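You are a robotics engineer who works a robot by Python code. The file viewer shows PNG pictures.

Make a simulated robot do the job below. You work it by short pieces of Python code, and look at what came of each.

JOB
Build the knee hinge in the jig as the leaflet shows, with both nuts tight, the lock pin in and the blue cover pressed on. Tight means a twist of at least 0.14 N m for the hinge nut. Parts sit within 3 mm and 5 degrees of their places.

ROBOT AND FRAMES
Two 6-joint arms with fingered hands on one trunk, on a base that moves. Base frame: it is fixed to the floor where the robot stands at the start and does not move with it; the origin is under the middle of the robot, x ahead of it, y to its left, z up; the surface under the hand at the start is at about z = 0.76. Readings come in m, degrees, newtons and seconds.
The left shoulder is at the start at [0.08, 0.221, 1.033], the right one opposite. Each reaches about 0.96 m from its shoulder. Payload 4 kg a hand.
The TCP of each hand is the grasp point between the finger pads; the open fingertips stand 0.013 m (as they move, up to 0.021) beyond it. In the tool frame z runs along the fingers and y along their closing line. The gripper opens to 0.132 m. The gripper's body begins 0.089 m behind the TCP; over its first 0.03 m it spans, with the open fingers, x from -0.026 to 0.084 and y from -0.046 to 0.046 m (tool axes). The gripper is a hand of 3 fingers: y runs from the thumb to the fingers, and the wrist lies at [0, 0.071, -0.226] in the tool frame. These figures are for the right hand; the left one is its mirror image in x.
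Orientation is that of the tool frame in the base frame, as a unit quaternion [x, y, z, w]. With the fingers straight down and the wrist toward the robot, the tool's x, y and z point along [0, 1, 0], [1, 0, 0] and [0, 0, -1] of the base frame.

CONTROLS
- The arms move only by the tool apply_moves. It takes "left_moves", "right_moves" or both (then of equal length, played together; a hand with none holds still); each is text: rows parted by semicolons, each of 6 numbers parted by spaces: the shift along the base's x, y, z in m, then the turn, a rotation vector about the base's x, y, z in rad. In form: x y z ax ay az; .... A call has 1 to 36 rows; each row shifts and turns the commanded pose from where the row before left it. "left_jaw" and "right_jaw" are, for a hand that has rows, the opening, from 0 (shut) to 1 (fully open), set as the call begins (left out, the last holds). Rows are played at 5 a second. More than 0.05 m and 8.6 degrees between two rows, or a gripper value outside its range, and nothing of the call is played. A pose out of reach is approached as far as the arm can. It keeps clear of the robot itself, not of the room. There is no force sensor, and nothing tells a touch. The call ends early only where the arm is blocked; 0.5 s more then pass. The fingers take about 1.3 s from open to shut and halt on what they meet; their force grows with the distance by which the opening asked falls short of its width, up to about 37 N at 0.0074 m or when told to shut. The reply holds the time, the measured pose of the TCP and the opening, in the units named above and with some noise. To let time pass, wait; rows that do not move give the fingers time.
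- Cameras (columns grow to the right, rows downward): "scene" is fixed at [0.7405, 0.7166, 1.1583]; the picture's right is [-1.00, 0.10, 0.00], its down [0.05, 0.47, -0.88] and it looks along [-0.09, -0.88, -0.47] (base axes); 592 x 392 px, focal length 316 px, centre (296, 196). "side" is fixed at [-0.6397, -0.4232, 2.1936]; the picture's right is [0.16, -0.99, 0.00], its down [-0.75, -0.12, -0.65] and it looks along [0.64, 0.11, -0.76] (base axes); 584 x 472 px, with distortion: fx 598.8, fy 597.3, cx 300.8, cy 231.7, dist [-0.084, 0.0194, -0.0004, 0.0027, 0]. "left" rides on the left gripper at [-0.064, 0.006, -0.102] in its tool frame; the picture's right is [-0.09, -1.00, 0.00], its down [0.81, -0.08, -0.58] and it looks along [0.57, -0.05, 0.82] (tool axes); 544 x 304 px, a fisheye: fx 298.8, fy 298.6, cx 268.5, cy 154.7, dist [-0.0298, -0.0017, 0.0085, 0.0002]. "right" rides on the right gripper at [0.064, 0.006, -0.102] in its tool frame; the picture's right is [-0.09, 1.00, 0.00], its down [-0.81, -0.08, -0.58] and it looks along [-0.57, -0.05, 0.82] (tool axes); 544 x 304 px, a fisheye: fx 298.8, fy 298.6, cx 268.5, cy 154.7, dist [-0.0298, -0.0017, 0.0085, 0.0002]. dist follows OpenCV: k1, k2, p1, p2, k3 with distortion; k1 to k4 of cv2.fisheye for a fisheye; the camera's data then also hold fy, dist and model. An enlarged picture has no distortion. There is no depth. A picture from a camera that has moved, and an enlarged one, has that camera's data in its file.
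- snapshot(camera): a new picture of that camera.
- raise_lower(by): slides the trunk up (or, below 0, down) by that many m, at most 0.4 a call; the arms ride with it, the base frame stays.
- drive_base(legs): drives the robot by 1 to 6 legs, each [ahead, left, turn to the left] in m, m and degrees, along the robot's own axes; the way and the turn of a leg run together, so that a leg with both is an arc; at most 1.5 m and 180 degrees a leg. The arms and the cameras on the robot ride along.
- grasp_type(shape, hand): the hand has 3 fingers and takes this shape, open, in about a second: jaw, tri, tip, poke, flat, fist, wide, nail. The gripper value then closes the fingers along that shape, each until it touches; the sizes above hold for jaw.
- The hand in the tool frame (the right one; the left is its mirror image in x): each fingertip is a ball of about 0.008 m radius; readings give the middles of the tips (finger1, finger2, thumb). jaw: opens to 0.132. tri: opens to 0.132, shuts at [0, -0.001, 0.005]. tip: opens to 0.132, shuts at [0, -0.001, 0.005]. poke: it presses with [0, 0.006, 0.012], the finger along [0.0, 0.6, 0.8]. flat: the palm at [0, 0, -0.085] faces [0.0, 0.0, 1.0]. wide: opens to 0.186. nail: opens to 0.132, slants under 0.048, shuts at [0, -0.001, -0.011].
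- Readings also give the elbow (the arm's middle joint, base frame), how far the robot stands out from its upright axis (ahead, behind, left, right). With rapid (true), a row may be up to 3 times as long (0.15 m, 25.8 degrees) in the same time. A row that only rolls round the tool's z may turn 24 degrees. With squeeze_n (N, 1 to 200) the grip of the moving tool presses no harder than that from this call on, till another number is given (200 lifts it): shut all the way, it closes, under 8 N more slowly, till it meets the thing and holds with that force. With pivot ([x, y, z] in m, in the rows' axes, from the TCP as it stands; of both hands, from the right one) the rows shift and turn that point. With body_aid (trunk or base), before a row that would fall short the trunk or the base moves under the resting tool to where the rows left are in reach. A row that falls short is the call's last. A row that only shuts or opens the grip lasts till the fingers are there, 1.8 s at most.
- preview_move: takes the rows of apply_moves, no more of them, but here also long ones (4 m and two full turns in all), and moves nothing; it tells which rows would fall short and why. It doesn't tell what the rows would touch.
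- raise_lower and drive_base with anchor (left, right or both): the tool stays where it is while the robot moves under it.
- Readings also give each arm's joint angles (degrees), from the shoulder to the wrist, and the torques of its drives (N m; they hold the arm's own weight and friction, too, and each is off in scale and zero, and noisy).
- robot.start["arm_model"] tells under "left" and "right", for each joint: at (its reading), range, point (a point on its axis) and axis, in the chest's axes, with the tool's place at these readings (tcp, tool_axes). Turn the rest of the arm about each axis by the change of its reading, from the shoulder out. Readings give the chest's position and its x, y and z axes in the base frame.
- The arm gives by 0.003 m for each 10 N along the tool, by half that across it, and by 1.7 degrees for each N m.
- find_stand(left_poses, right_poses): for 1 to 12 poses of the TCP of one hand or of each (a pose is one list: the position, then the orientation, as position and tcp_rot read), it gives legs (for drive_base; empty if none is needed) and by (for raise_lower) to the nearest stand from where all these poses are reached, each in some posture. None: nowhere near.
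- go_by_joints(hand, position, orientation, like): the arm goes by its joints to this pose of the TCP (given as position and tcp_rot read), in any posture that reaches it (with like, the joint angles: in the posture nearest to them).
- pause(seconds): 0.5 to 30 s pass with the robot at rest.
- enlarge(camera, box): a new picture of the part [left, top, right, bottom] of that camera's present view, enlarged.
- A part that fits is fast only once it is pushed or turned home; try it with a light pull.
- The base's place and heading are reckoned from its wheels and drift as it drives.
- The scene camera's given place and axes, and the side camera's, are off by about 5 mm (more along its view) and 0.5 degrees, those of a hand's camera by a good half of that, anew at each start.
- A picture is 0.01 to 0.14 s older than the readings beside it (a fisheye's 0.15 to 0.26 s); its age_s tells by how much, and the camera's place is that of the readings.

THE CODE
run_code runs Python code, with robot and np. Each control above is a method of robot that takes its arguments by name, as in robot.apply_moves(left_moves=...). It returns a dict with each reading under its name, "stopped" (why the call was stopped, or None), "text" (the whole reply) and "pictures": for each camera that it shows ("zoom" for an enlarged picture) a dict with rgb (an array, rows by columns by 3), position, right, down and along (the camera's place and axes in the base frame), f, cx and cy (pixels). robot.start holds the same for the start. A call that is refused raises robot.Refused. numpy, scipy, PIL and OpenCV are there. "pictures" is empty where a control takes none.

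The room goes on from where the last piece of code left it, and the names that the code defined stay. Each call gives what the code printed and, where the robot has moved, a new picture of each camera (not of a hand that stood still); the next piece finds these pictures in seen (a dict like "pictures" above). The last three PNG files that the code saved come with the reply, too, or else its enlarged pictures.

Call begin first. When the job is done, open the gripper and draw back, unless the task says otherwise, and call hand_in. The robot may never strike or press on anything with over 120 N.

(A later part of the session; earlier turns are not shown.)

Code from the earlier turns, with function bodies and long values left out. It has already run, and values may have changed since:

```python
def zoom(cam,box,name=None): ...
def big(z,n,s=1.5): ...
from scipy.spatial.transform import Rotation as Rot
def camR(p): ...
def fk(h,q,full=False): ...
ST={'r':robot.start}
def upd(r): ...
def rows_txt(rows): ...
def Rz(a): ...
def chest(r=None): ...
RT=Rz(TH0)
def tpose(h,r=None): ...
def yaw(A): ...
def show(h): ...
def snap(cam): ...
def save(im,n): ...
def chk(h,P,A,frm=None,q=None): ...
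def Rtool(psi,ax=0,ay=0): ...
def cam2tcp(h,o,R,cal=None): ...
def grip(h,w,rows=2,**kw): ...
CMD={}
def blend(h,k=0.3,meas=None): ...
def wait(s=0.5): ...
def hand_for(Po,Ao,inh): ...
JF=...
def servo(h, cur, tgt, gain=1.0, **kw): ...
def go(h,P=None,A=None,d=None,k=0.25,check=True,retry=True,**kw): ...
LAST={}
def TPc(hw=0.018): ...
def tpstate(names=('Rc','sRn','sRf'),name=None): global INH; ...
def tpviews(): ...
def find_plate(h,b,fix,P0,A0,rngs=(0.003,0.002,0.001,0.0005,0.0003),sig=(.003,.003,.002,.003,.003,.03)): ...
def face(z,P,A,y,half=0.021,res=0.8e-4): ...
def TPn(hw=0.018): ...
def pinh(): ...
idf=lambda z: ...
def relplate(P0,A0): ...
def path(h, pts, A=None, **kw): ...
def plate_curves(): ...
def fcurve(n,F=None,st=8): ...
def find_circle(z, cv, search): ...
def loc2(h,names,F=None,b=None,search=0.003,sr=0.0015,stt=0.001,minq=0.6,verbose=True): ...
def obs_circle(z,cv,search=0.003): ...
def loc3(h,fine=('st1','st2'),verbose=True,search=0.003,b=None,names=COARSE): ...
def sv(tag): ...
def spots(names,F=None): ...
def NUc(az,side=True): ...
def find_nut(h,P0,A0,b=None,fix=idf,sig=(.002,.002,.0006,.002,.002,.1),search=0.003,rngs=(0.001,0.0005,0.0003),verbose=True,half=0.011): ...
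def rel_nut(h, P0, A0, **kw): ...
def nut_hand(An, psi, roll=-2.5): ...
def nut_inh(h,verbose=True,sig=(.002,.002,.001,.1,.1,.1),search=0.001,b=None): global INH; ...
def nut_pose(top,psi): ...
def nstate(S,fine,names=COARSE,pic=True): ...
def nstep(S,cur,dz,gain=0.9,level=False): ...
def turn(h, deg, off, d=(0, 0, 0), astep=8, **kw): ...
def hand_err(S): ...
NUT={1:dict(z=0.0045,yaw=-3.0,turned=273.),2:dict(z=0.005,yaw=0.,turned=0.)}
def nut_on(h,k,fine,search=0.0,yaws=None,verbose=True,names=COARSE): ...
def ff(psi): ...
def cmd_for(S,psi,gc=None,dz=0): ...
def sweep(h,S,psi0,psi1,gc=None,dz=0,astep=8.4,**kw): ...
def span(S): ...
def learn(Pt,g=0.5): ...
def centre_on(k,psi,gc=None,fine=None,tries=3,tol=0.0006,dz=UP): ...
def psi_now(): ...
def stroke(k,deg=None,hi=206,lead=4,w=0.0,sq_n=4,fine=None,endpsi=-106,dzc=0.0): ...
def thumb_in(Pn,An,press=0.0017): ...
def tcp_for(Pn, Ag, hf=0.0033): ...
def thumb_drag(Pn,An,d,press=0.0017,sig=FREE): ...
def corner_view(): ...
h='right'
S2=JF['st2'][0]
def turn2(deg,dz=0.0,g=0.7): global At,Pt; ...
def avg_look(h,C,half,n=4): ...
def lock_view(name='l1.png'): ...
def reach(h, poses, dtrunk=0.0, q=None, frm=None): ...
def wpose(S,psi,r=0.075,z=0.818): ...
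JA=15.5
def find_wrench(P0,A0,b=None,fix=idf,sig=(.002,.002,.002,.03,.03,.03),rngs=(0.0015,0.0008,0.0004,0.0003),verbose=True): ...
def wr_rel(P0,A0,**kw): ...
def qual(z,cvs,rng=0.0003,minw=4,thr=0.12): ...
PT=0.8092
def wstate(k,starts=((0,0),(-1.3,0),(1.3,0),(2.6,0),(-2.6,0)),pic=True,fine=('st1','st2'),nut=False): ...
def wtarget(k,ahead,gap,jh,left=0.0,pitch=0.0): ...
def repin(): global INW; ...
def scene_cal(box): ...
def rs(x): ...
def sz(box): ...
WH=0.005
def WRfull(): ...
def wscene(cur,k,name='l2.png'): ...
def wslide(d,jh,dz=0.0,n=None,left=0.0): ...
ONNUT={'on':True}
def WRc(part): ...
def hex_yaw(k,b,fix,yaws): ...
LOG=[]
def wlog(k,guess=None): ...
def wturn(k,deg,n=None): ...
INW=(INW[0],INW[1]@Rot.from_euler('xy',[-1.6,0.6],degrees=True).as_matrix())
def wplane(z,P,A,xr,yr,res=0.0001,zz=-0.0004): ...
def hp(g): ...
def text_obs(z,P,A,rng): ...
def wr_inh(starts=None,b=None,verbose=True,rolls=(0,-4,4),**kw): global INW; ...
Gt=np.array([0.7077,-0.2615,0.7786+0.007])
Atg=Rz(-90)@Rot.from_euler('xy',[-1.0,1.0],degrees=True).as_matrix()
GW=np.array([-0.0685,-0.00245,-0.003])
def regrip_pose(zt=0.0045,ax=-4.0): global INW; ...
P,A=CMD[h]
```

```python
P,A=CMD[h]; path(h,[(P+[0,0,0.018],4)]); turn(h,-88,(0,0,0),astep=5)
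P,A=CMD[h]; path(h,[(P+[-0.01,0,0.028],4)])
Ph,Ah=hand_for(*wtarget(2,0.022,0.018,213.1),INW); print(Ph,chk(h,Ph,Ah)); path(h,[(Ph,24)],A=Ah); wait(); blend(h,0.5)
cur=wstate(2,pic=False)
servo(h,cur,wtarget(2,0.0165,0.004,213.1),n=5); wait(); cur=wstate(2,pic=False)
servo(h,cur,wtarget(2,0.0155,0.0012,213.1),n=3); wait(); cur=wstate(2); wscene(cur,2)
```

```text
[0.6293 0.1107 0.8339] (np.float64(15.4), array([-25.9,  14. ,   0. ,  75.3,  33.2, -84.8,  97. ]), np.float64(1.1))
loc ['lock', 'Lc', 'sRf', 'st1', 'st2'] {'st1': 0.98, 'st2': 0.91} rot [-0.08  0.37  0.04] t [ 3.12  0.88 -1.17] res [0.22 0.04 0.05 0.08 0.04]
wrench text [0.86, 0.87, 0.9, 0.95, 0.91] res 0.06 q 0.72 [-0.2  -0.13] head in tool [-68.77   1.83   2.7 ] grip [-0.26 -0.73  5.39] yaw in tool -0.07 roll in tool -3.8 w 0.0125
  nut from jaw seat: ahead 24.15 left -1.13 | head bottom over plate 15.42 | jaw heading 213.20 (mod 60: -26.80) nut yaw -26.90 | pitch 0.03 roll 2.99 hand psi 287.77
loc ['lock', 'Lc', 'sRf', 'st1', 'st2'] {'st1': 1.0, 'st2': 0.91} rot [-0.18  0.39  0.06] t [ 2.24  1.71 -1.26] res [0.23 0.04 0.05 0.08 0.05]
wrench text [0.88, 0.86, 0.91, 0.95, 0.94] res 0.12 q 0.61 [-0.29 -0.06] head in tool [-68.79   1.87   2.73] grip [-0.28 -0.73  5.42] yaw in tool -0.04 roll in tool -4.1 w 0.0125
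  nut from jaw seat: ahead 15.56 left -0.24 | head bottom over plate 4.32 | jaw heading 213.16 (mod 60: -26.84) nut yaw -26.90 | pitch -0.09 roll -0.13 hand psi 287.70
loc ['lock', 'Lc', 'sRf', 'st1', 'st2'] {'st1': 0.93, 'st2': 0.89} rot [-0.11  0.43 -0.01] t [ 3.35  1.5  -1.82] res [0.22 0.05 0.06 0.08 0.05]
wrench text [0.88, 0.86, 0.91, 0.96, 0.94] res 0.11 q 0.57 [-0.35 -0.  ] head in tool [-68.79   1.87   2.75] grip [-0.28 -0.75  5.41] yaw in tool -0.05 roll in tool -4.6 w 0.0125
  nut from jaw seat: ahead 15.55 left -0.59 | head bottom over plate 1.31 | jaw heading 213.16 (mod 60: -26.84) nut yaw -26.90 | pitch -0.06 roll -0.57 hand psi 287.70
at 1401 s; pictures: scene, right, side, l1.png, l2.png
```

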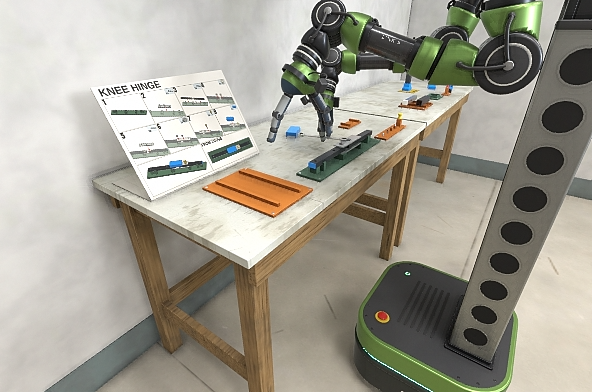

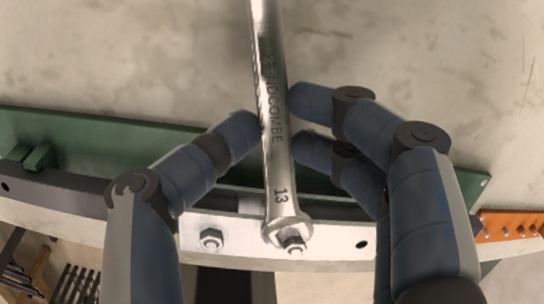

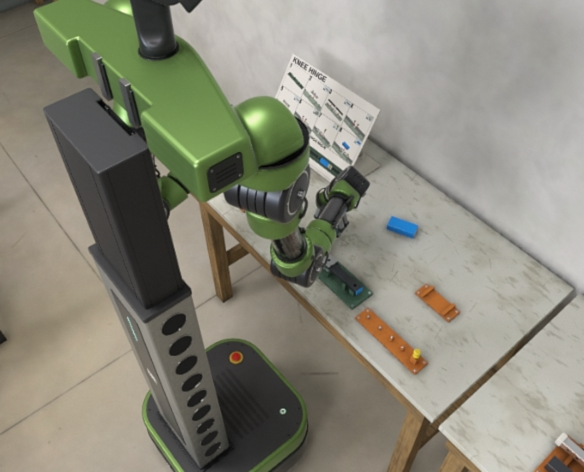

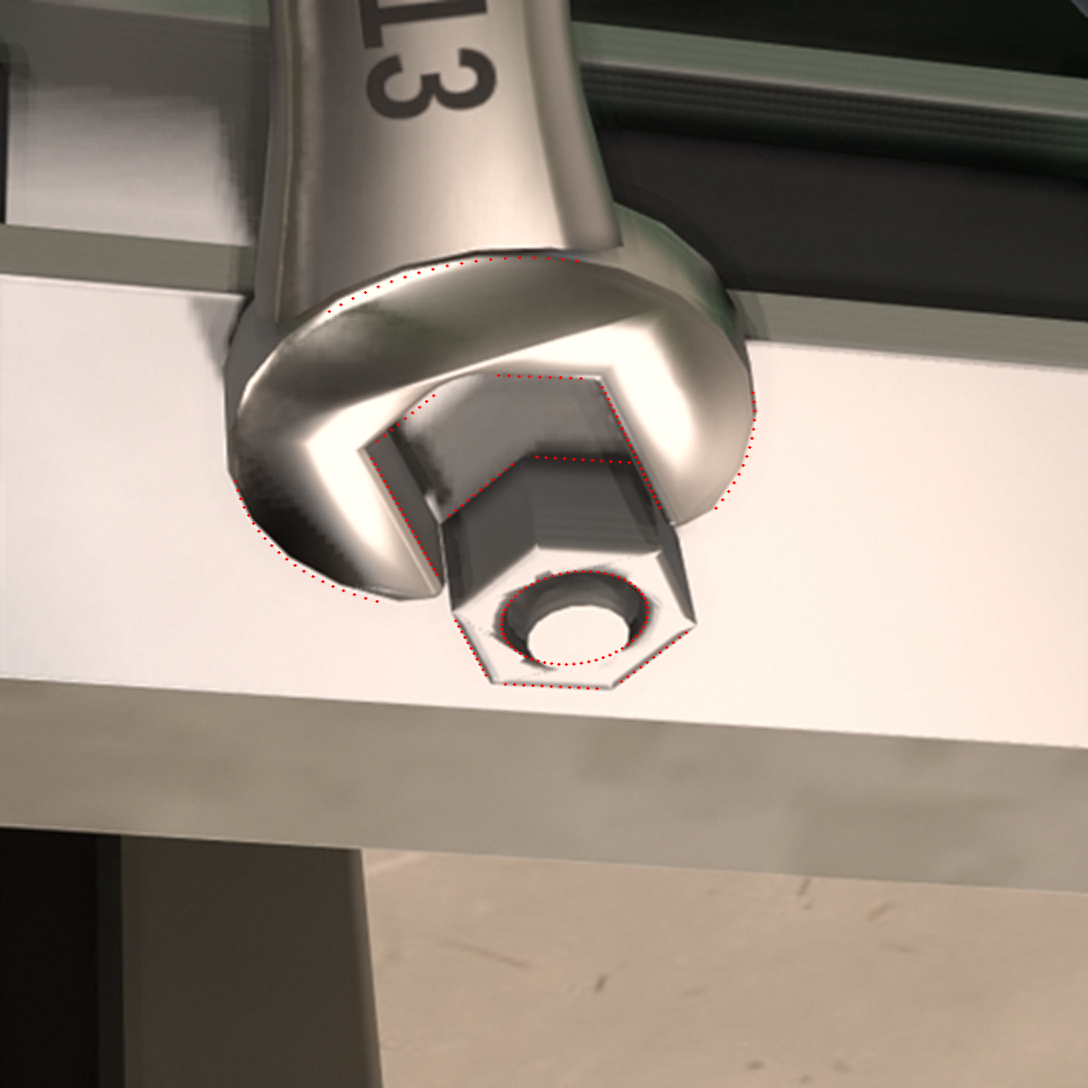

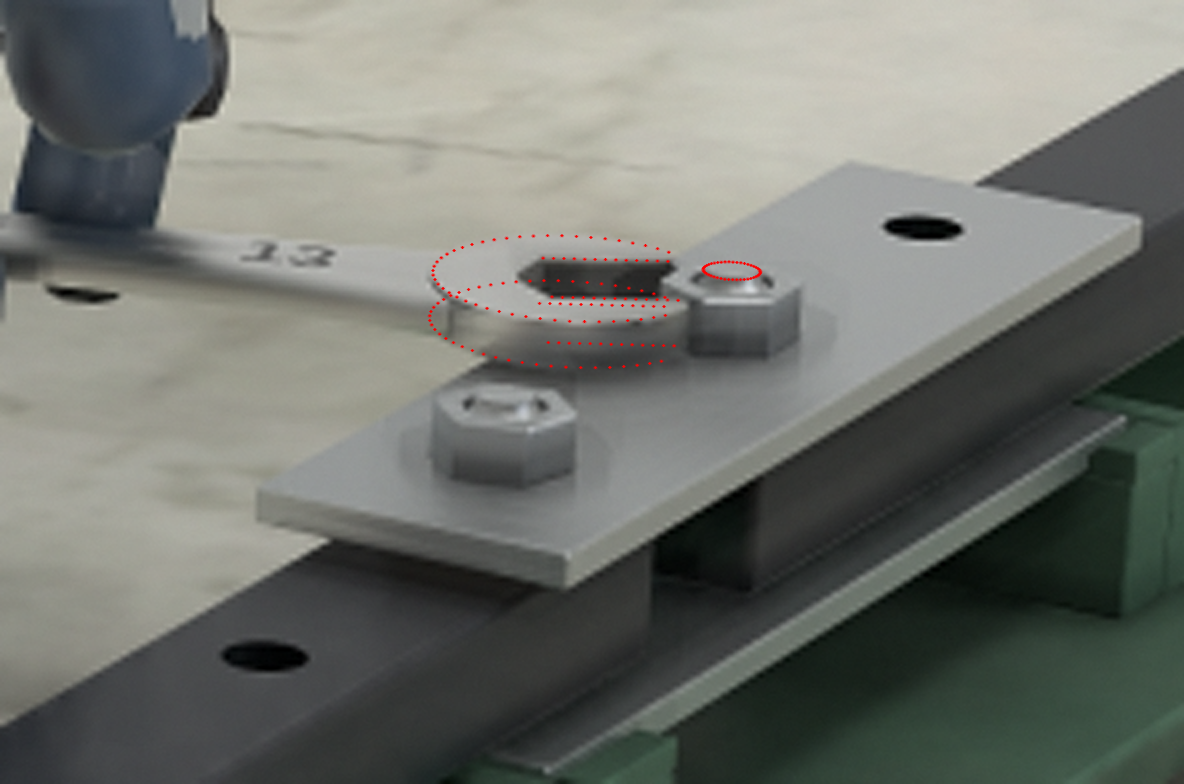

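```python
def path(h,pts,A=None,**kw):
    P0,A0=CMD[h]; rows=[]; tot=sum(n for _,n in pts); w=np.zeros(3) if A is None else RT@Rot.from_matrix(A@A0.T).as_rotvec()/tot
    for P,n in pts:
        rows+=[np.r_[RT@(np.array(P)-P0)/n,w]]*n; P0=np.array(P,float)
    if 'jaw' in kw: kw[h+'_jaw']=kw.pop('jaw')
    r=upd(robot.apply_moves(**{h+'_moves':rows_txt(rows)},**kw)); CMD[h]=[P0,A0 if A is None else A]
    Pm,Am=tpose(h)
    if r['stopped'] or np.linalg.norm(Pm-P0)>0.0045: print('!! off',(Pm-P0)*1e3,r['stopped'])
    return r
def jaw_err(k,cur):
    P,A=cur; jh=np.degrees(np.arctan2(A[1,0],A[0,0]))+JA; return Rz(jh).T@(JF['st%d'%k][0]-P),jh
e,jh=jaw_err(2,cur); wslide(0.006,jh,left=e[1]); cur=wstate(2,pic=False)
e,jh=jaw_err(2,cur)
if e[0]<0.011:
    ONNUT['on']=True; wslide(e[0]-0.0010,jh,left=e[1],dz=-0.0003); cur=wstate(2); wscene(cur,2)
```

```text
loc ['lock', 'sRf', 'st1', 'st2'] {'st1': 0.96, 'st2': 0.91} rot [-0.02  0.03 -0.18] t [ 1.55  0.84 -0.02] res [0.16 0.03 0.03 0.1 ]
wrench text [0.88, 0.86, 0.9, 0.95, 0.94] res 0.10 q 0.57 [-0.32 -0.05] head in tool [-68.78   1.85   2.69] grip [-0.28 -0.72  5.42] yaw in tool -0.07 roll in tool -4.1 w 0.0125
  nut from jaw seat: ahead 9.76 left -0.22 | head bottom over plate 1.05 | jaw heading 212.92 (mod 60: -27.08) nut yaw -26.90 | pitch -0.42 roll -0.08 hand psi 287.46
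loc ['lock', 'sRf', 'st1', 'st2'] {'st1': 0.98, 'st2': 0.91} rot [ 0.08  0.06 -0.16] t [ 2.23  0.34 -0.49] res [0.14 0.03 0.03 0.1 ]
wrench text [0.92, 0.85, 0.91, 0.96, 0.94] res 0.09 q 0.81 [-0.28 -0.02] head in tool [-68.67   2.91   3.08] grip [-0.2  -0.66  5.42] yaw in tool 0.75 roll in tool -4.2 w 0.0125
  nut from jaw seat: ahead 1.47 left -0.16 | head bottom over plate 1.42 | jaw heading 213.78 (mod 60: -26.22) nut yaw -26.90 | pitch -0.66 roll -0.25 hand psi 287.48
at 1405 s; pictures: scene, right, side, l1.png, l2.png
```

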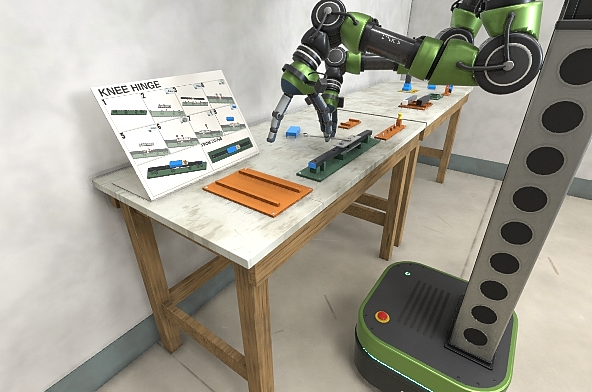

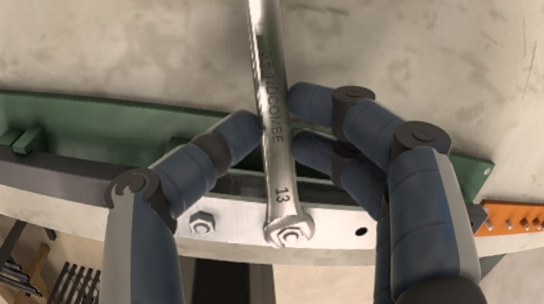

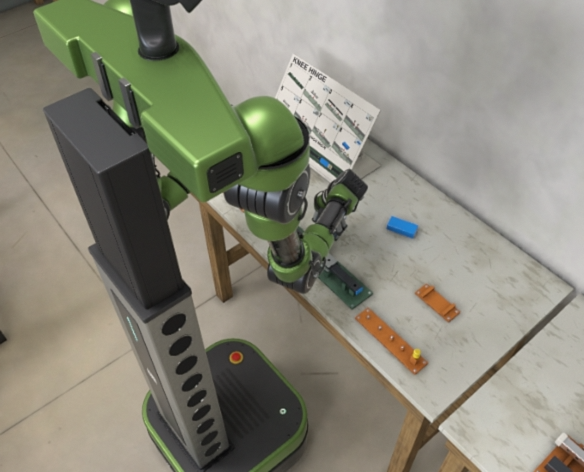

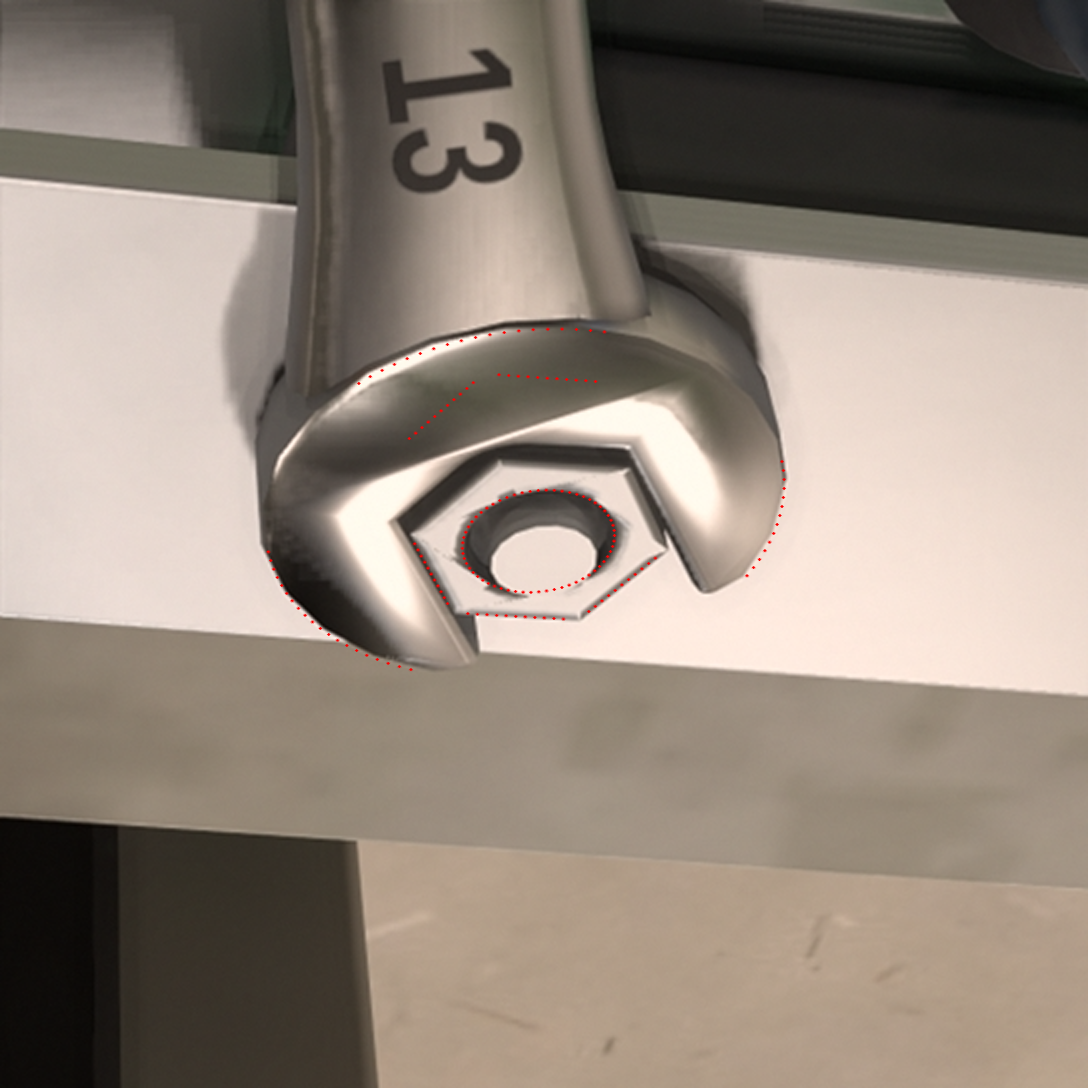

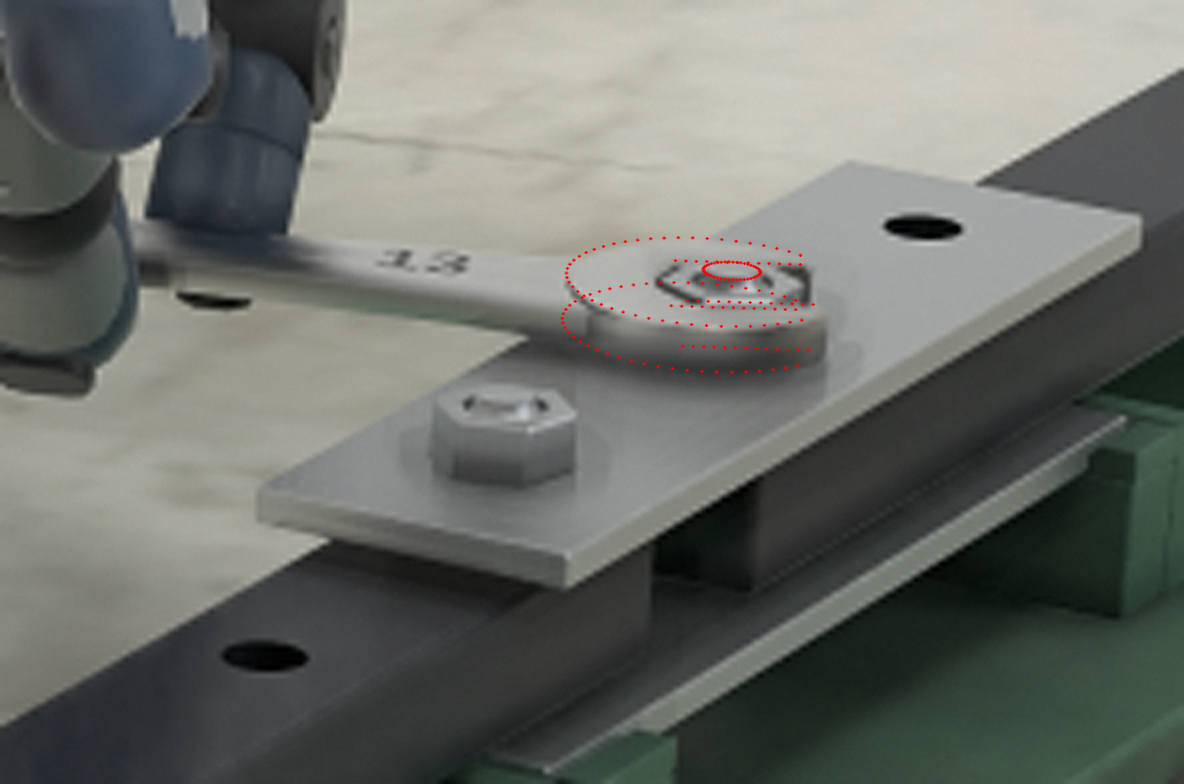

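```python
def jac_y():
    q=np.array(ST['r']['right_joint angles'],float); T,A,pts,axs=fk(h,q,True); return np.array([np.cross(a,T-p)@A[:,1] for p,a in zip(pts,axs)])
print('N m in each drive for 1 N along tool y',jac_y().round(3))
def wlog(k):
    b,fix=loc3(h,fine=('st1','st2'),verbose=False); P,A,Pt,At,ql=wr_inh(b=b,verbose=False,rolls=(0,)); zb=fix(b); Pt,At=cam2tcp(h,zb['position'],camR(zb)); P,A=Pt+At@INW[0],At@INW[1]
    S=JF['st%d'%k][0]; jh=np.degrees(np.arctan2(A[1,0],A[0,0]))%360+JA; e=Rz(jh).T@(S-P); g=(INW[0]+INW[1]@GW)*1e3
    ny,qn=hex_yaw(k,b,fix,[jh,jh+4]); LAST['hand']=(Pt,At); ft=np.array(ST['r']['right_fingertips'])*1e3
    print('psi %.2f jaw %.2f nut %.2f (%.2f) | ahead %.1f gap %.1f | grip'%(yaw(At),jh,ny,qn,e[0]*1e3,(P[2]-WH-PT)*1e3),g.round(2),'yaw %.2f roll %.1f'%(np.degrees(np.arctan2(INW[1][1,0],-INW[1][0,0])),-np.degrees(INW[1][2,1])),'| tips',ft[:,1].round(1),ft[:,2].round(1),ST['r']['right_width'],'| tq',ST['r']['right_joint torques'])
    LOG.append((k,yaw(At),jh,ny,g,np.array(ST['r']['right_joint torques']),jac_y())); return P,A
cur=wlog(2); g0=LOG[-1][4].copy()
for i in range(5):
    cur=wturn(2,-2.5); g=LOG[-1][4]
    if g[1]-g0[1]<-1.0 or abs(g[2]-g0[2])>1.2: break
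save(LAST['img2'],'l2.png')
```

```text
N m in each drive for 1 N along tool y [ 0.44  -0.051  0.    -0.011 -0.224 -0.018 -0.   ]
psi 287.48 jaw 213.77 nut 213.34 (0.82) | ahead 1.5 gap 1.3 | grip [-0.22 -0.69  5.54] yaw 0.74 roll -4.0 | tips [ 12.5  13.  -14.2] [5.3 4.9 3.6] 0.0125 | tq [-0.13, 13.05, 1.05, 7.1, 0.49, -0.18, -0.16]
psi 284.81 jaw 210.67 nut 212.55 (0.82) | ahead 0.9 gap 1.0 | grip [ 0.2  -0.67  5.44] yaw 0.29 roll -4.2 | tips [ 12.5  13.  -14.2] [5.3 4.9 3.6] 0.0125 | tq [-0.38, 12.08, 0.82, 6.96, 0.42, -0.43, 0.0]
psi 282.48 jaw 208.73 nut 211.59 (0.81) | ahead 1.4 gap 1.5 | grip [-0.08 -0.71  5.41] yaw 0.67 roll -4.3 | tips [ 12.5  13.  -14.2] [5.3 4.9 3.6] 0.0125 | tq [-0.08, 12.85, 1.0, 7.49, 0.35, -0.11, -0.17]
psi 280.18 jaw 206.73 nut 209.35 (0.76) | ahead 1.0 gap 0.9 | grip [ 0.07 -0.8   5.53] yaw 1.01 roll -4.2 | tips [ 12.5  13.  -14.2] [5.3 4.9 3.6] 0.0124 | tq [-0.15, 12.76, 0.77, 7.18, 0.43, -0.19, -0.1]
psi 277.49 jaw 204.12 nut 207.00 (0.76) | ahead 0.9 gap 1.0 | grip [ 0.3  -0.92  5.52] yaw 1.09 roll -4.0 | tips [ 12.5  13.7 -14.2] [5.3 4.  3.6] 0.0124 | tq [-0.48, 11.76, 0.86, 7.07, 0.41, -0.39, -0.02]
psi 274.87 jaw 201.56 nut 204.52 (0.77) | ahead 1.0 gap 1.1 | grip [ 0.1  -0.94  5.55] yaw 1.16 roll -3.6 | tips [ 12.5  13.7 -14.2] [5.3 4.  3.6] 0.0124 | tq [-0.28, 12.75, 1.1, 7.19, 0.32, -0.15, -0.14]
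at 1412 s; pictures: scene, right, side, l2.png
```

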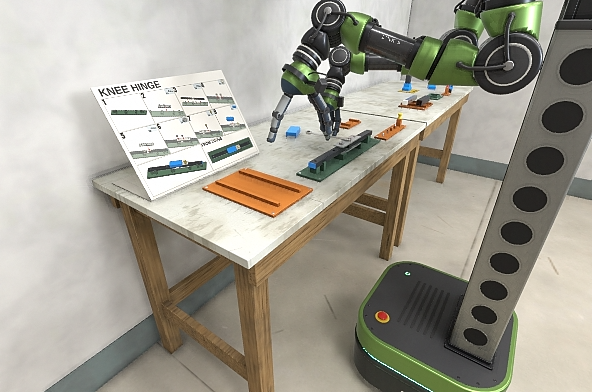

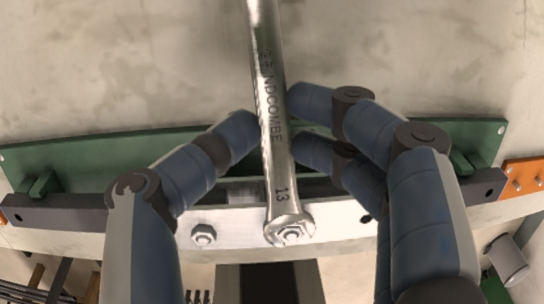

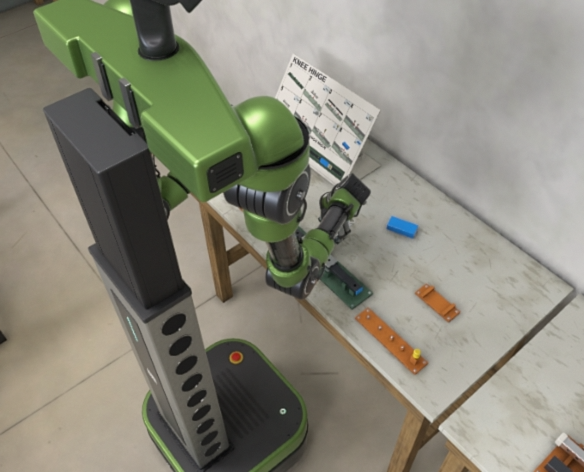

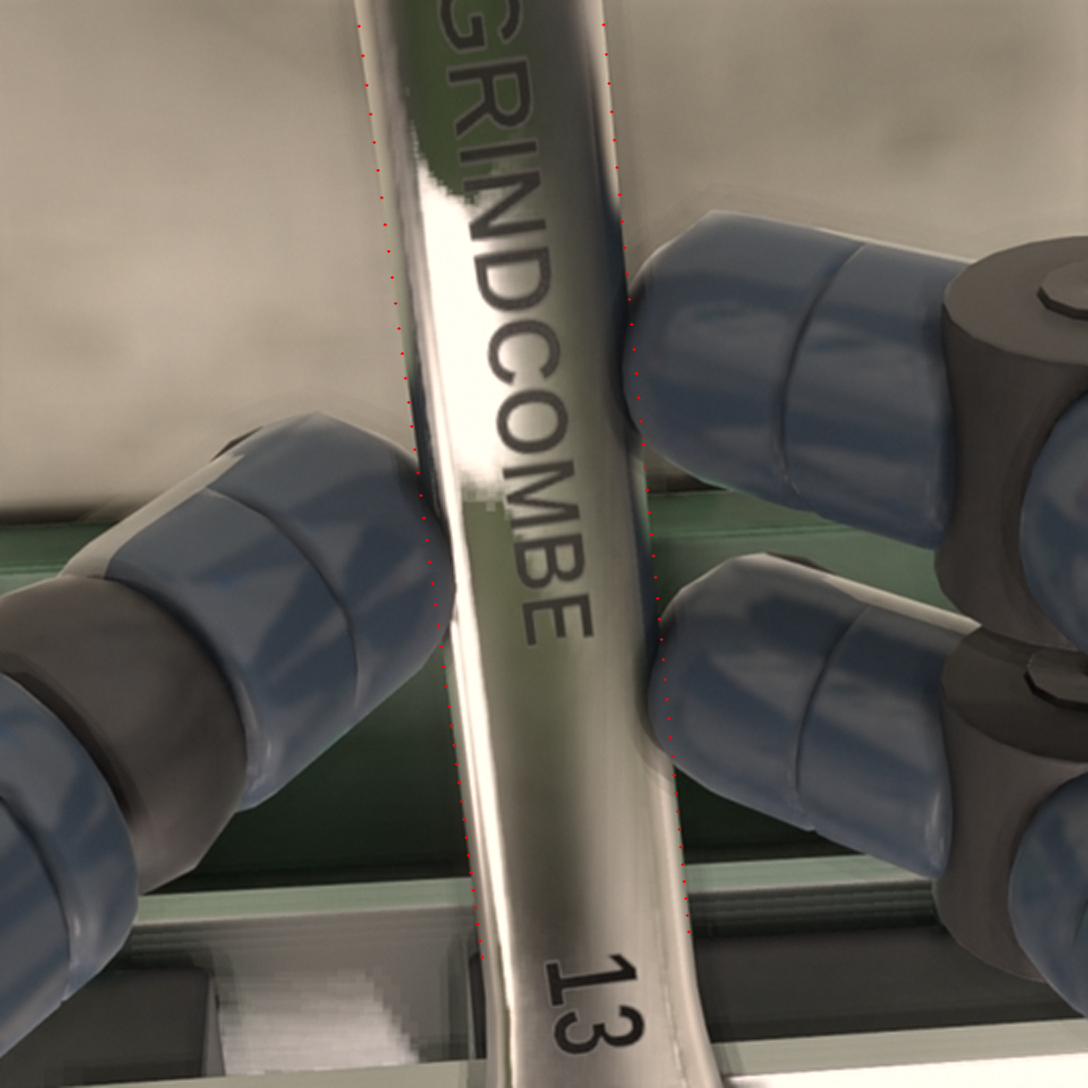

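```python
def wrun(k,step,n,psimin=229,gy=1.0):
    for i in range(n):
        if LOG[-1][1]+step<psimin: print('end of swing'); break
        cur=wturn(k,step); g=LOG[-1][4]
        if g[1]-g0[1]<-gy or abs(g[2]-g0[2])>1.2 or LOG[-1][3]-LOG[-1][2]>6: print('load'); break
    save(LAST['img2'],'l2.png'); save(LAST['himg'],'l1.png')
wrun(2,-4,12)
```

```text
psi 270.87 jaw 197.18 nut 199.92 (0.90) | ahead 1.0 gap 1.0 | grip [-0.08 -0.78  5.44] yaw 0.80 roll -4.3 | tips [ 12.5  12.6 -14.2] [5.3 4.4 3.6] 0.0126 | tq [0.02, 12.61, 0.91, 7.21, 0.25, -0.01, -0.18]
psi 267.14 jaw 193.32 nut 196.08 (0.93) | ahead 0.9 gap 0.9 | grip [ 0.18 -0.8   5.55] yaw 0.63 roll -4.1 | tips [ 12.5  12.6 -14.2] [5.3 4.4 3.6] 0.0126 | tq [-0.11, 11.99, 0.99, 7.25, 0.28, -0.19, -0.04]
psi 262.94 jaw 189.41 nut 192.35 (0.90) | ahead 1.0 gap 1.0 | grip [ 0.08 -0.79  5.54] yaw 0.94 roll -4.1 | tips [ 12.5  12.6 -14.2] [5.3 4.4 3.6] 0.0126 | tq [-0.18, 11.91, 1.02, 7.31, 0.3, -0.1, -0.19]
psi 258.88 jaw 185.53 nut 188.78 (0.89) | ahead 1.0 gap 0.9 | grip [ 0.02 -0.84  5.57] yaw 1.07 roll -3.9 | tips [ 12.5  12.6 -14.2] [5.3 4.4 3.6] 0.0126 | tq [-0.12, 11.48, 1.11, 7.5, 0.2, -0.04, -0.15]
psi 254.94 jaw 181.16 nut 184.35 (0.83) | ahead 1.0 gap 0.9 | grip [ 0.12 -0.93  5.82] yaw 0.67 roll -4.2 | tips [ 12.5  13.7 -14.2] [5.3 5.4 3.6] 0.0121 | tq [-0.14, 10.32, 1.07, 7.11, 0.18, -0.14, -0.15]
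psi 250.83 jaw 177.02 nut 179.92 (0.89) | ahead 1.0 gap 0.9 | grip [ 0.04 -0.93  5.74] yaw 0.65 roll -4.1 | tips [ 12.5  13.7 -14.2] [5.3 5.4 3.6] 0.0121 | tq [0.24, 10.74, 0.86, 7.1, 0.08, -0.08, -0.21]
psi 246.97 jaw 173.60 nut 176.65 (0.96) | ahead 1.0 gap 0.9 | grip [ 0.22 -0.94  5.75] yaw 1.10 roll -3.5 | tips [ 12.5  13.7 -14.2] [5.3 5.4 3.6] 0.0121 | tq [-0.14, 9.79, 1.03, 7.13, 0.18, -0.18, -0.14]
psi 242.85 jaw 169.82 nut 173.03 (0.96) | ahead 1.0 gap 0.8 | grip [-0.08 -1.17  5.63] yaw 1.44 roll -3.8 | tips [ 13.1  13.6 -14.2] [4.  4.6 3.6] 0.0122 | tq [0.36, 10.87, 1.09, 7.45, 0.04, 0.1, -0.27]
psi 239.04 jaw 165.59 nut 168.96 (0.93) | ahead 1.0 gap 0.8 | grip [-0.06 -1.22  5.64] yaw 0.97 roll -4.5 | tips [ 13.1  13.6 -14.2] [5.3 4.6 3.6] 0.0122 | tq [0.41, 9.74, 0.93, 7.32, -0.11, 0.01, -0.23]
psi 234.97 jaw 161.92 nut 165.49 (0.82) | ahead 1.0 gap 0.6 | grip [-0.26 -1.23  5.62] yaw 1.43 roll -4.2 | tips [ 13.1  13.6 -14.2] [5.3 4.6 3.6] 0.0122 | tq [0.38, 9.9, 0.8, 7.4, -0.22, 0.17, -0.35]
psi 231.04 jaw 157.92 nut 161.33 (0.79) | ahead 0.8 gap 0.7 | grip [-0.13 -1.25  5.56] yaw 1.31 roll -4.6 | tips [ 13.3  13.6 -14.2] [3.7 4.6 3.6] 0.0128 | tq [0.24, 9.08, 0.88, 7.3, -0.05, 0.02, -0.23]
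end of swing
at 1431 s; pictures: scene, right, side, l2.png, l1.png
```

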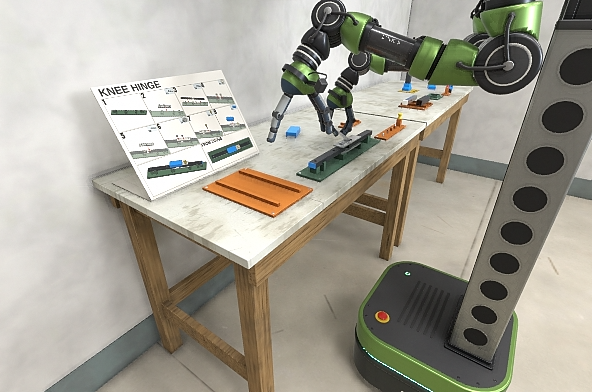

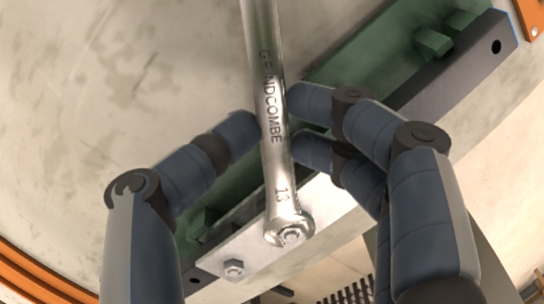

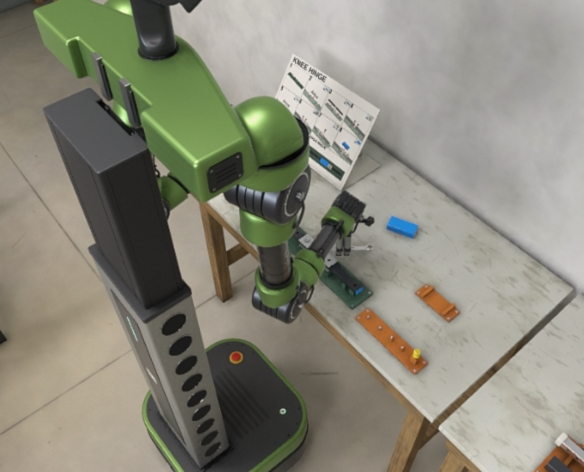

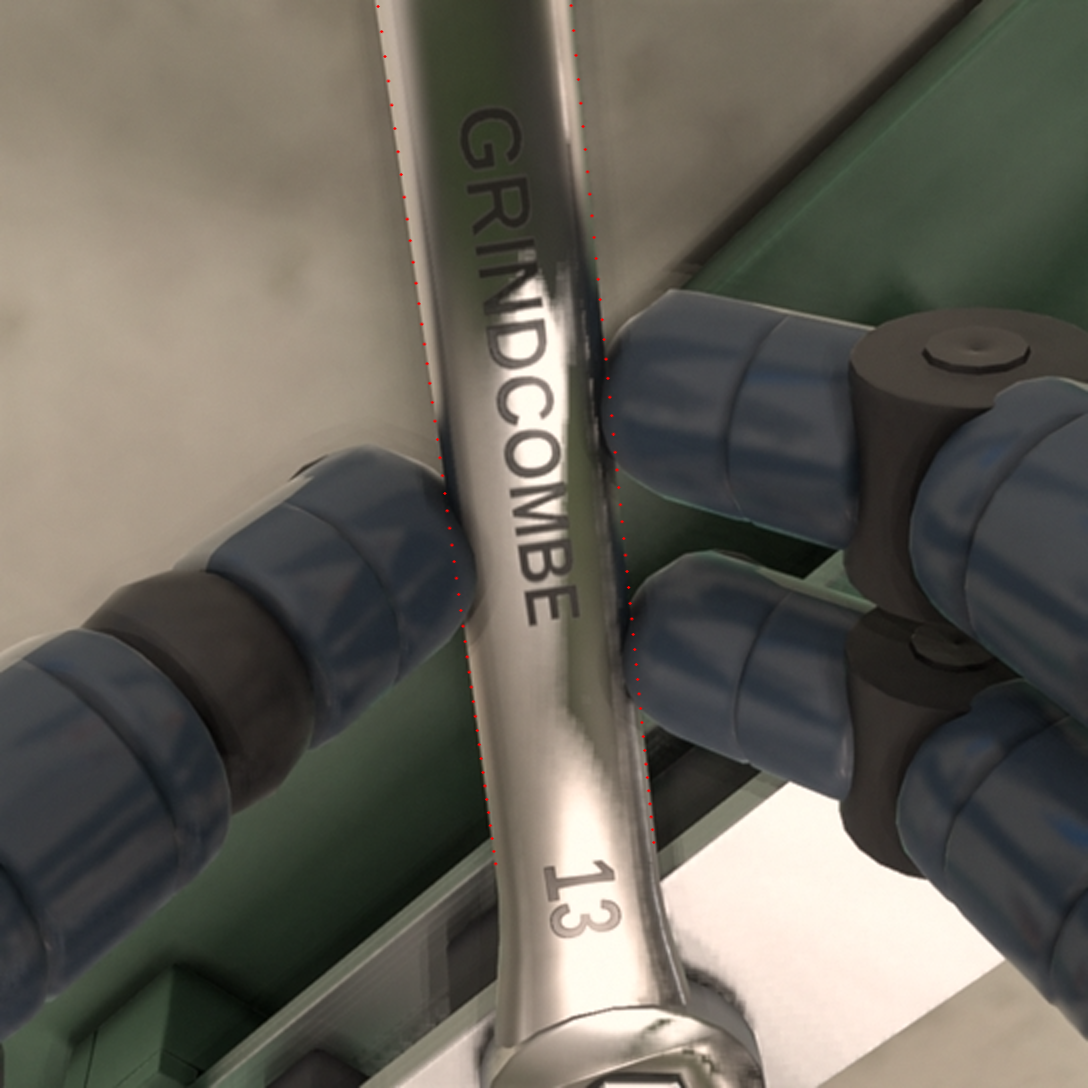

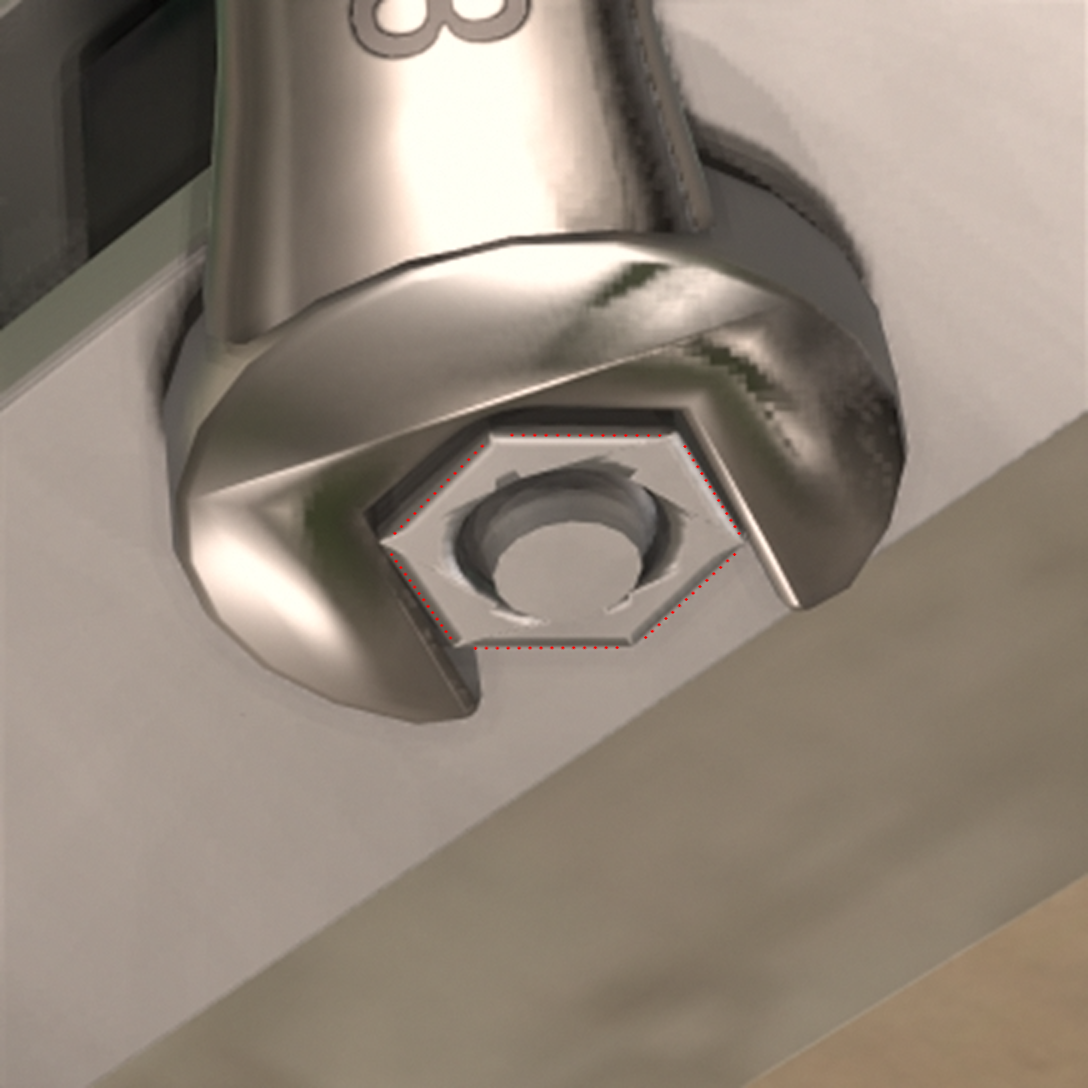

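```python
def jac6():
    q=np.array(ST['r']['right_joint angles'],float); T,A,pts,axs=fk(h,q,True)
    return np.array([np.r_[A.T@np.cross(a,T-p),A.T@a] for p,a in zip(pts,axs)])   # drives x (Fx Fy Fz Mx My Mz) in tool axes
def wturn0(k,deg,n=2):
    Pt,At=LAST['hand']; S=JF['st%d'%k][0]; off=At.T@(np.r_[S[:2],Pt[2]]-Pt); turn(h,deg,off,astep=abs(deg)/n+1e-6); wait(); return np.array(ST['r']['right_joint torques'])
def wtorque(k,cycles=3,back=4.0,pre=1.0,adv=0.5):
    D=[]
    for c in range(cycles):
        wturn0(k,back); t0=wturn0(k,-pre); wlog(k); u=LOG[-1]; t1=wturn0(k,-(back-pre+adv),n=3); wlog(k); l=LOG[-1]
        J=jac6(); d=t1-t0; use_=[0,1,3,4,5,6]; W=1/np.array([.15,.3,.2,.06,.06,.04]); pr=1/np.array([3,5,0.7,0.02,0.02,0.03])
        x=np.linalg.lstsq(np.vstack([J[use_]*W[:,None],np.diag(pr)]),np.r_[d[use_]*W,np.zeros(6)],rcond=None)[0]
        r_=-(LAST['hand'][1].T@(JF['st%d'%k][0]-LAST['hand'][0])); M=r_[0]*x[1]-r_[1]*x[0]+x[5]
        print('  >> dtau',d.round(2),'F',x[:3].round(2),'M %.3f N m'%M,'| grip shift %.2f play %.2f'%(l[4][1]-u[4][1],l[3]-l[2])); D.append(M)
    return D
D=wtorque(2)
```

```text
psi 233.97 jaw 160.29 nut 161.79 (0.81) | ahead 1.3 gap 1.2 | grip [ 0.   -0.8   5.52] yaw 0.82 roll -3.6 | tips [ 12.6  13.6 -14.2] [4.2 4.6 3.6] 0.0132 | tq [-0.11, 9.74, 0.82, 7.76, 0.27, 0.31, -0.18]
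psi 230.91 jaw 157.41 nut 160.11 (0.76) | ahead 1.0 gap 1.1 | grip [ 0.12 -1.08  5.6 ] yaw 0.96 roll -4.3 | tips [ 12.7  13.6 -14.2] [3.2 4.6 3.6] 0.0133 | tq [-0.2, 8.69, 0.8, 7.26, 0.09, -0.12, -0.15]
  >> dtau [-0.09 -1.05 -0.02 -0.5  -0.18 -0.43  0.03] F [-0.51  1.86  0.09] M 0.117 N m | grip shift -0.29 play 2.70
psi 233.47 jaw 159.25 nut 161.59 (0.68) | ahead 1.2 gap 2.2 | grip [-0.03 -0.78  5.53] yaw 0.27 roll -3.6 | tips [ 12.7  13.6 -14.2] [3.2 4.6 3.6] 0.0133 | tq [-0.2, 10.04, 0.95, 7.97, 0.22, 0.34, -0.2]
psi 230.37 jaw 156.34 nut 159.42 (0.79) | ahead 1.3 gap 2.0 | grip [-0.21 -1.08  5.65] yaw 0.46 roll -4.0 | tips [ 12.7  12.7 -14.2] [3.2 4.4 3.6] 0.0133 | tq [0.35, 9.29, 1.02, 7.39, -0.18, 0.02, -0.25]
  >> dtau [ 0.55 -0.75  0.07 -0.58 -0.4  -0.32 -0.05] F [0.67 2.03 0.28] M 0.145 N m | grip shift -0.29 play 3.08
psi 232.98 jaw 158.64 nut 160.47 (0.83) | ahead 1.5 gap 0.9 | grip [-0.09 -0.69  5.72] yaw 0.15 roll -3.5 | tips [ 12.9  13.2 -14.2] [4.5 5.1 3.6] 0.0133 | tq [-0.01, 9.76, 0.8, 7.92, 0.17, 0.31, -0.18]
psi 229.78 jaw 155.82 nut 158.63 (0.80) | ahead 1.4 gap 1.1 | grip [-0.02 -0.95  5.77] yaw 0.54 roll -3.8 | tips [ 12.5  13.2 -14.2] [3.4 5.1 3.6] 0.0133 | tq [0.01, 8.86, 0.73, 7.17, 0.01, -0.1, -0.15]
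  >> dtau [ 0.02 -0.9  -0.07 -0.75 -0.16 -0.41  0.03] F [-0.4  1.7  0.4] M 0.112 N m | grip shift -0.26 play 2.81
at 1444 s; pictures: scene, side, 4905_zoom.png, 4906_zoom.png, 4907_zoom.png
```

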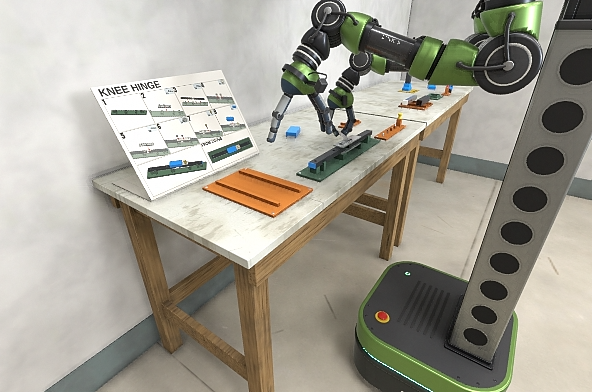

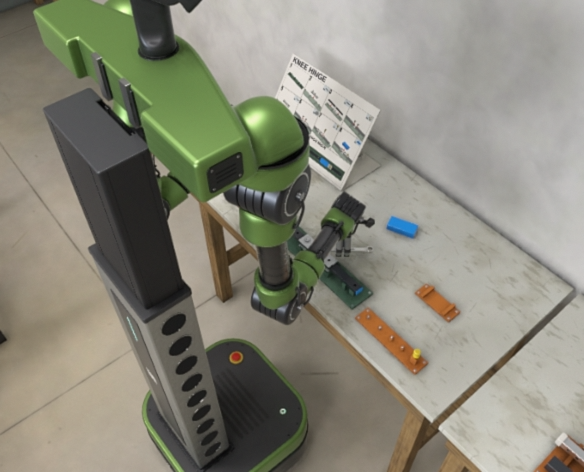

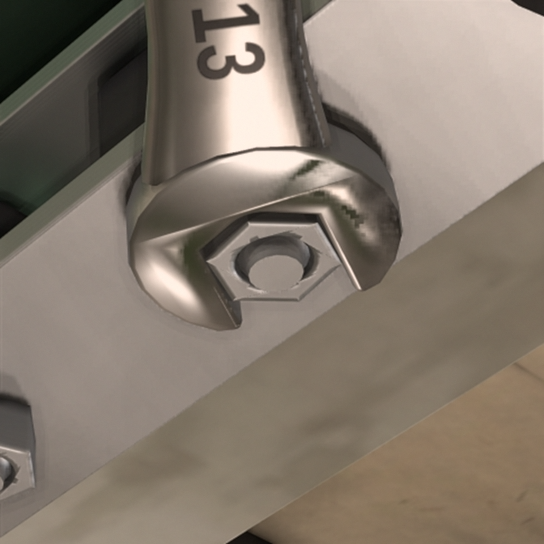

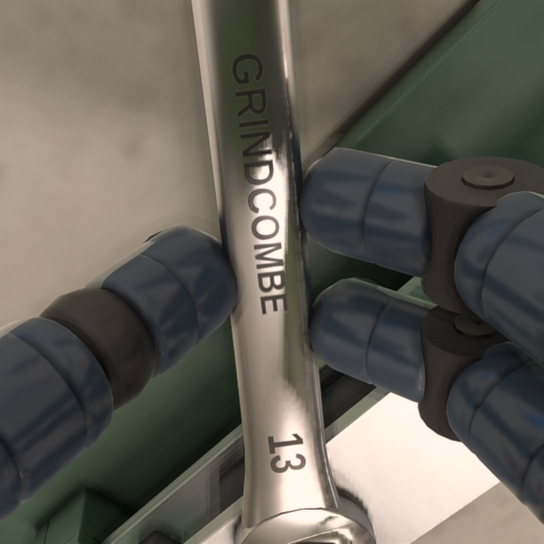

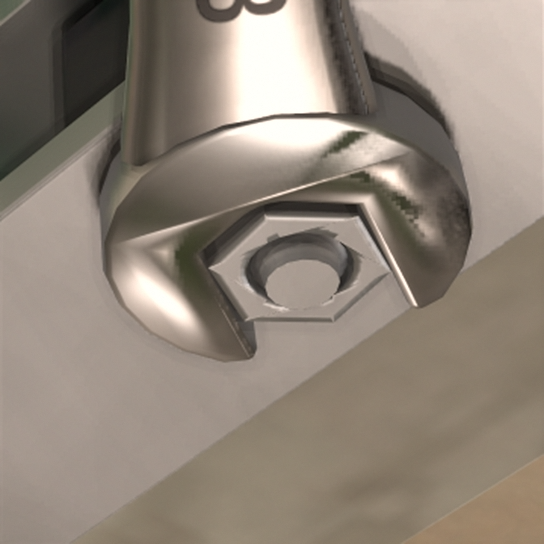

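```python
def woff(k):
    cur=wturn(k,3.3); jh=LOG[-1][3]; NUT[k]['yaw']=(jh+30)%60-30
    wslide(-0.017,jh,dz=0.0012,n=10); ONNUT['on']=False
    return wstate(k,pic=False)
def walign(k,cur,jh,gap=0.0012):
    for i in range(3):
        servo(h,cur,wtarget(k,0.0155,gap,jh),n=2); wait(); cur=wstate(k,pic=False); e,j=jaw_err(k,cur); gp=cur[0][2]-WH-PT
        if abs(e[1])<0.0008 and abs(gp-gap)<0.0007 and abs((j-jh+180)%360-180)<0.8: break
    return cur
def won(k,cur):
    e,jh=jaw_err(k,cur); wslide(e[0]-0.0095,jh,left=e[1]); cur=wstate(k,pic=False); e,jh=jaw_err(k,cur)
    if e[0]>0.011: print('not entering'); return cur
    ONNUT['on']=True; wslide(e[0]-0.0013,jh,left=e[1],dz=float(np.clip(0.0011-(cur[0][2]-WH-PT),-0.0005,0.0005))); cur=wstate(k); wscene(cur,k); return cur
cur=woff(2); NUT[2]['z']-=52/360*0.00125
Pt,At=LAST['hand']; off=At.T@(np.r_[S2[:2],Pt[2]]-Pt); turn(h,60,off,d=(0,0,0.0008),astep=4); wait()
cur=wstate(2,pic=False); b=LAST['b']; ny,qn=hex_yaw(2,b,LAST['fix'],[NUT[2]['yaw']+240]); print('nut heading',ny,qn); NUT[2]['yaw']=(ny+30)%60-30
cur=walign(2,cur,ny); cur=wstate(2); wscene(cur,2)
```

```text
psi 232.87 jaw 158.20 nut 159.60 (0.80) | ahead 1.2 gap 1.3 | grip [-0.11 -0.71  5.8 ] yaw -0.17 roll -3.6 | tips [ 13.2  13.2 -14.2] [4.9 5.1 3.6] 0.0133 | tq [-0.09, 9.67, 0.96, 7.93, 0.16, 0.36, -0.21]
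loc ['Lb', 'Rc', 'st1', 'st2'] {'st1': 0.91, 'st2': 0.87} rot [-0.12 -0.04  0.13] t [1.39 0.1  1.02] res [0.08 0.02 0.09 0.05]
wrench text [0.87, 0.88, 0.94, 0.94, 0.92] res 0.13 q 0.77 [-0.03  0.04] head in tool [-68.59   1.92   2.96] grip [-0.08 -0.69  5.78] yaw in tool -0.02 roll in tool -3.6 w 0.0133
  nut from jaw seat: ahead 18.42 left 0.28 | head bottom over plate 2.38 | jaw heading 158.38 (mod 60: -21.62) nut yaw -20.40 | pitch -0.00 roll 0.41 hand psi 232.89
loc ['lock', 'Lc', 'sRf', 'st1', 'st2'] {'st1': 0.98, 'st2': 1.0} rot [-0.13  0.22  0.07] t [ 1.69  1.98 -1.54] res [0.22 0.02 0.02 0.07 0.05]
wrench text [0.91, 0.87, 0.91, 0.95, 0.94] res 0.10 q 0.77 [-0.16 -0.07] head in tool [-68.62   1.93   2.9 ] grip [-0.12 -0.67  5.9 ] yaw in tool -0.02 roll in tool -3.2 w 0.0133
  nut from jaw seat: ahead 18.71 left 1.07 | head bottom over plate 3.82 | jaw heading 218.36 (mod 60: -21.64) nut yaw -20.40 | pitch 0.64 roll 0.64 hand psi 292.92
nut heading 219.77718557080684 0.8452380952380952
loc ['lock', 'sRf', 'st1', 'st2'] {'st1': 1.0, 'st2': 1.0} rot [ 0.07  0.12 -0.17] t [2.55 1.48 0.5 ] res [0.19 0.02 0.   0.09]
wrench text [0.95, 0.9, 0.94, 0.95, 0.94] res 0.04 q 0.77 [-0.06 -0.11] head in tool [-68.67   2.87   3.7 ] grip [-0.15  0.29  6.07] yaw in tool -0.10 roll in tool -5.0 w 0.0128
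  nut from jaw seat: ahead 16.22 left -0.74 | head bottom over plate 1.79 | jaw heading 219.27 (mod 60: -20.73) nut yaw -20.22 | pitch -0.90 roll -1.93 hand psi 293.82
loc ['lock', 'sRf', 'st1', 'st2'] {'st1': 0.98, 'st2': 1.0} rot [ 0.07  0.12 -0.17] t [2.55 1.48 0.5 ] res [0.18 0.02 0.   0.09]
wrench text [0.94, 0.9, 0.93, 0.95, 0.94] res 0.06 q 0.82 [-0.08 -0.09] head in tool [-68.65   2.86   3.65] grip [-0.13  0.28  6.  ] yaw in tool -0.10 roll in tool -5.1 w 0.0128
  nut from jaw seat: ahead 16.24 left -0.73 | head bottom over plate 1.85 | jaw heading 219.27 (mod 60: -20.73) nut yaw -20.22 | pitch -0.91 roll -2.02 hand psi 293.82
at 1454 s; pictures: scene, right, side, l1.png, l2.png
```

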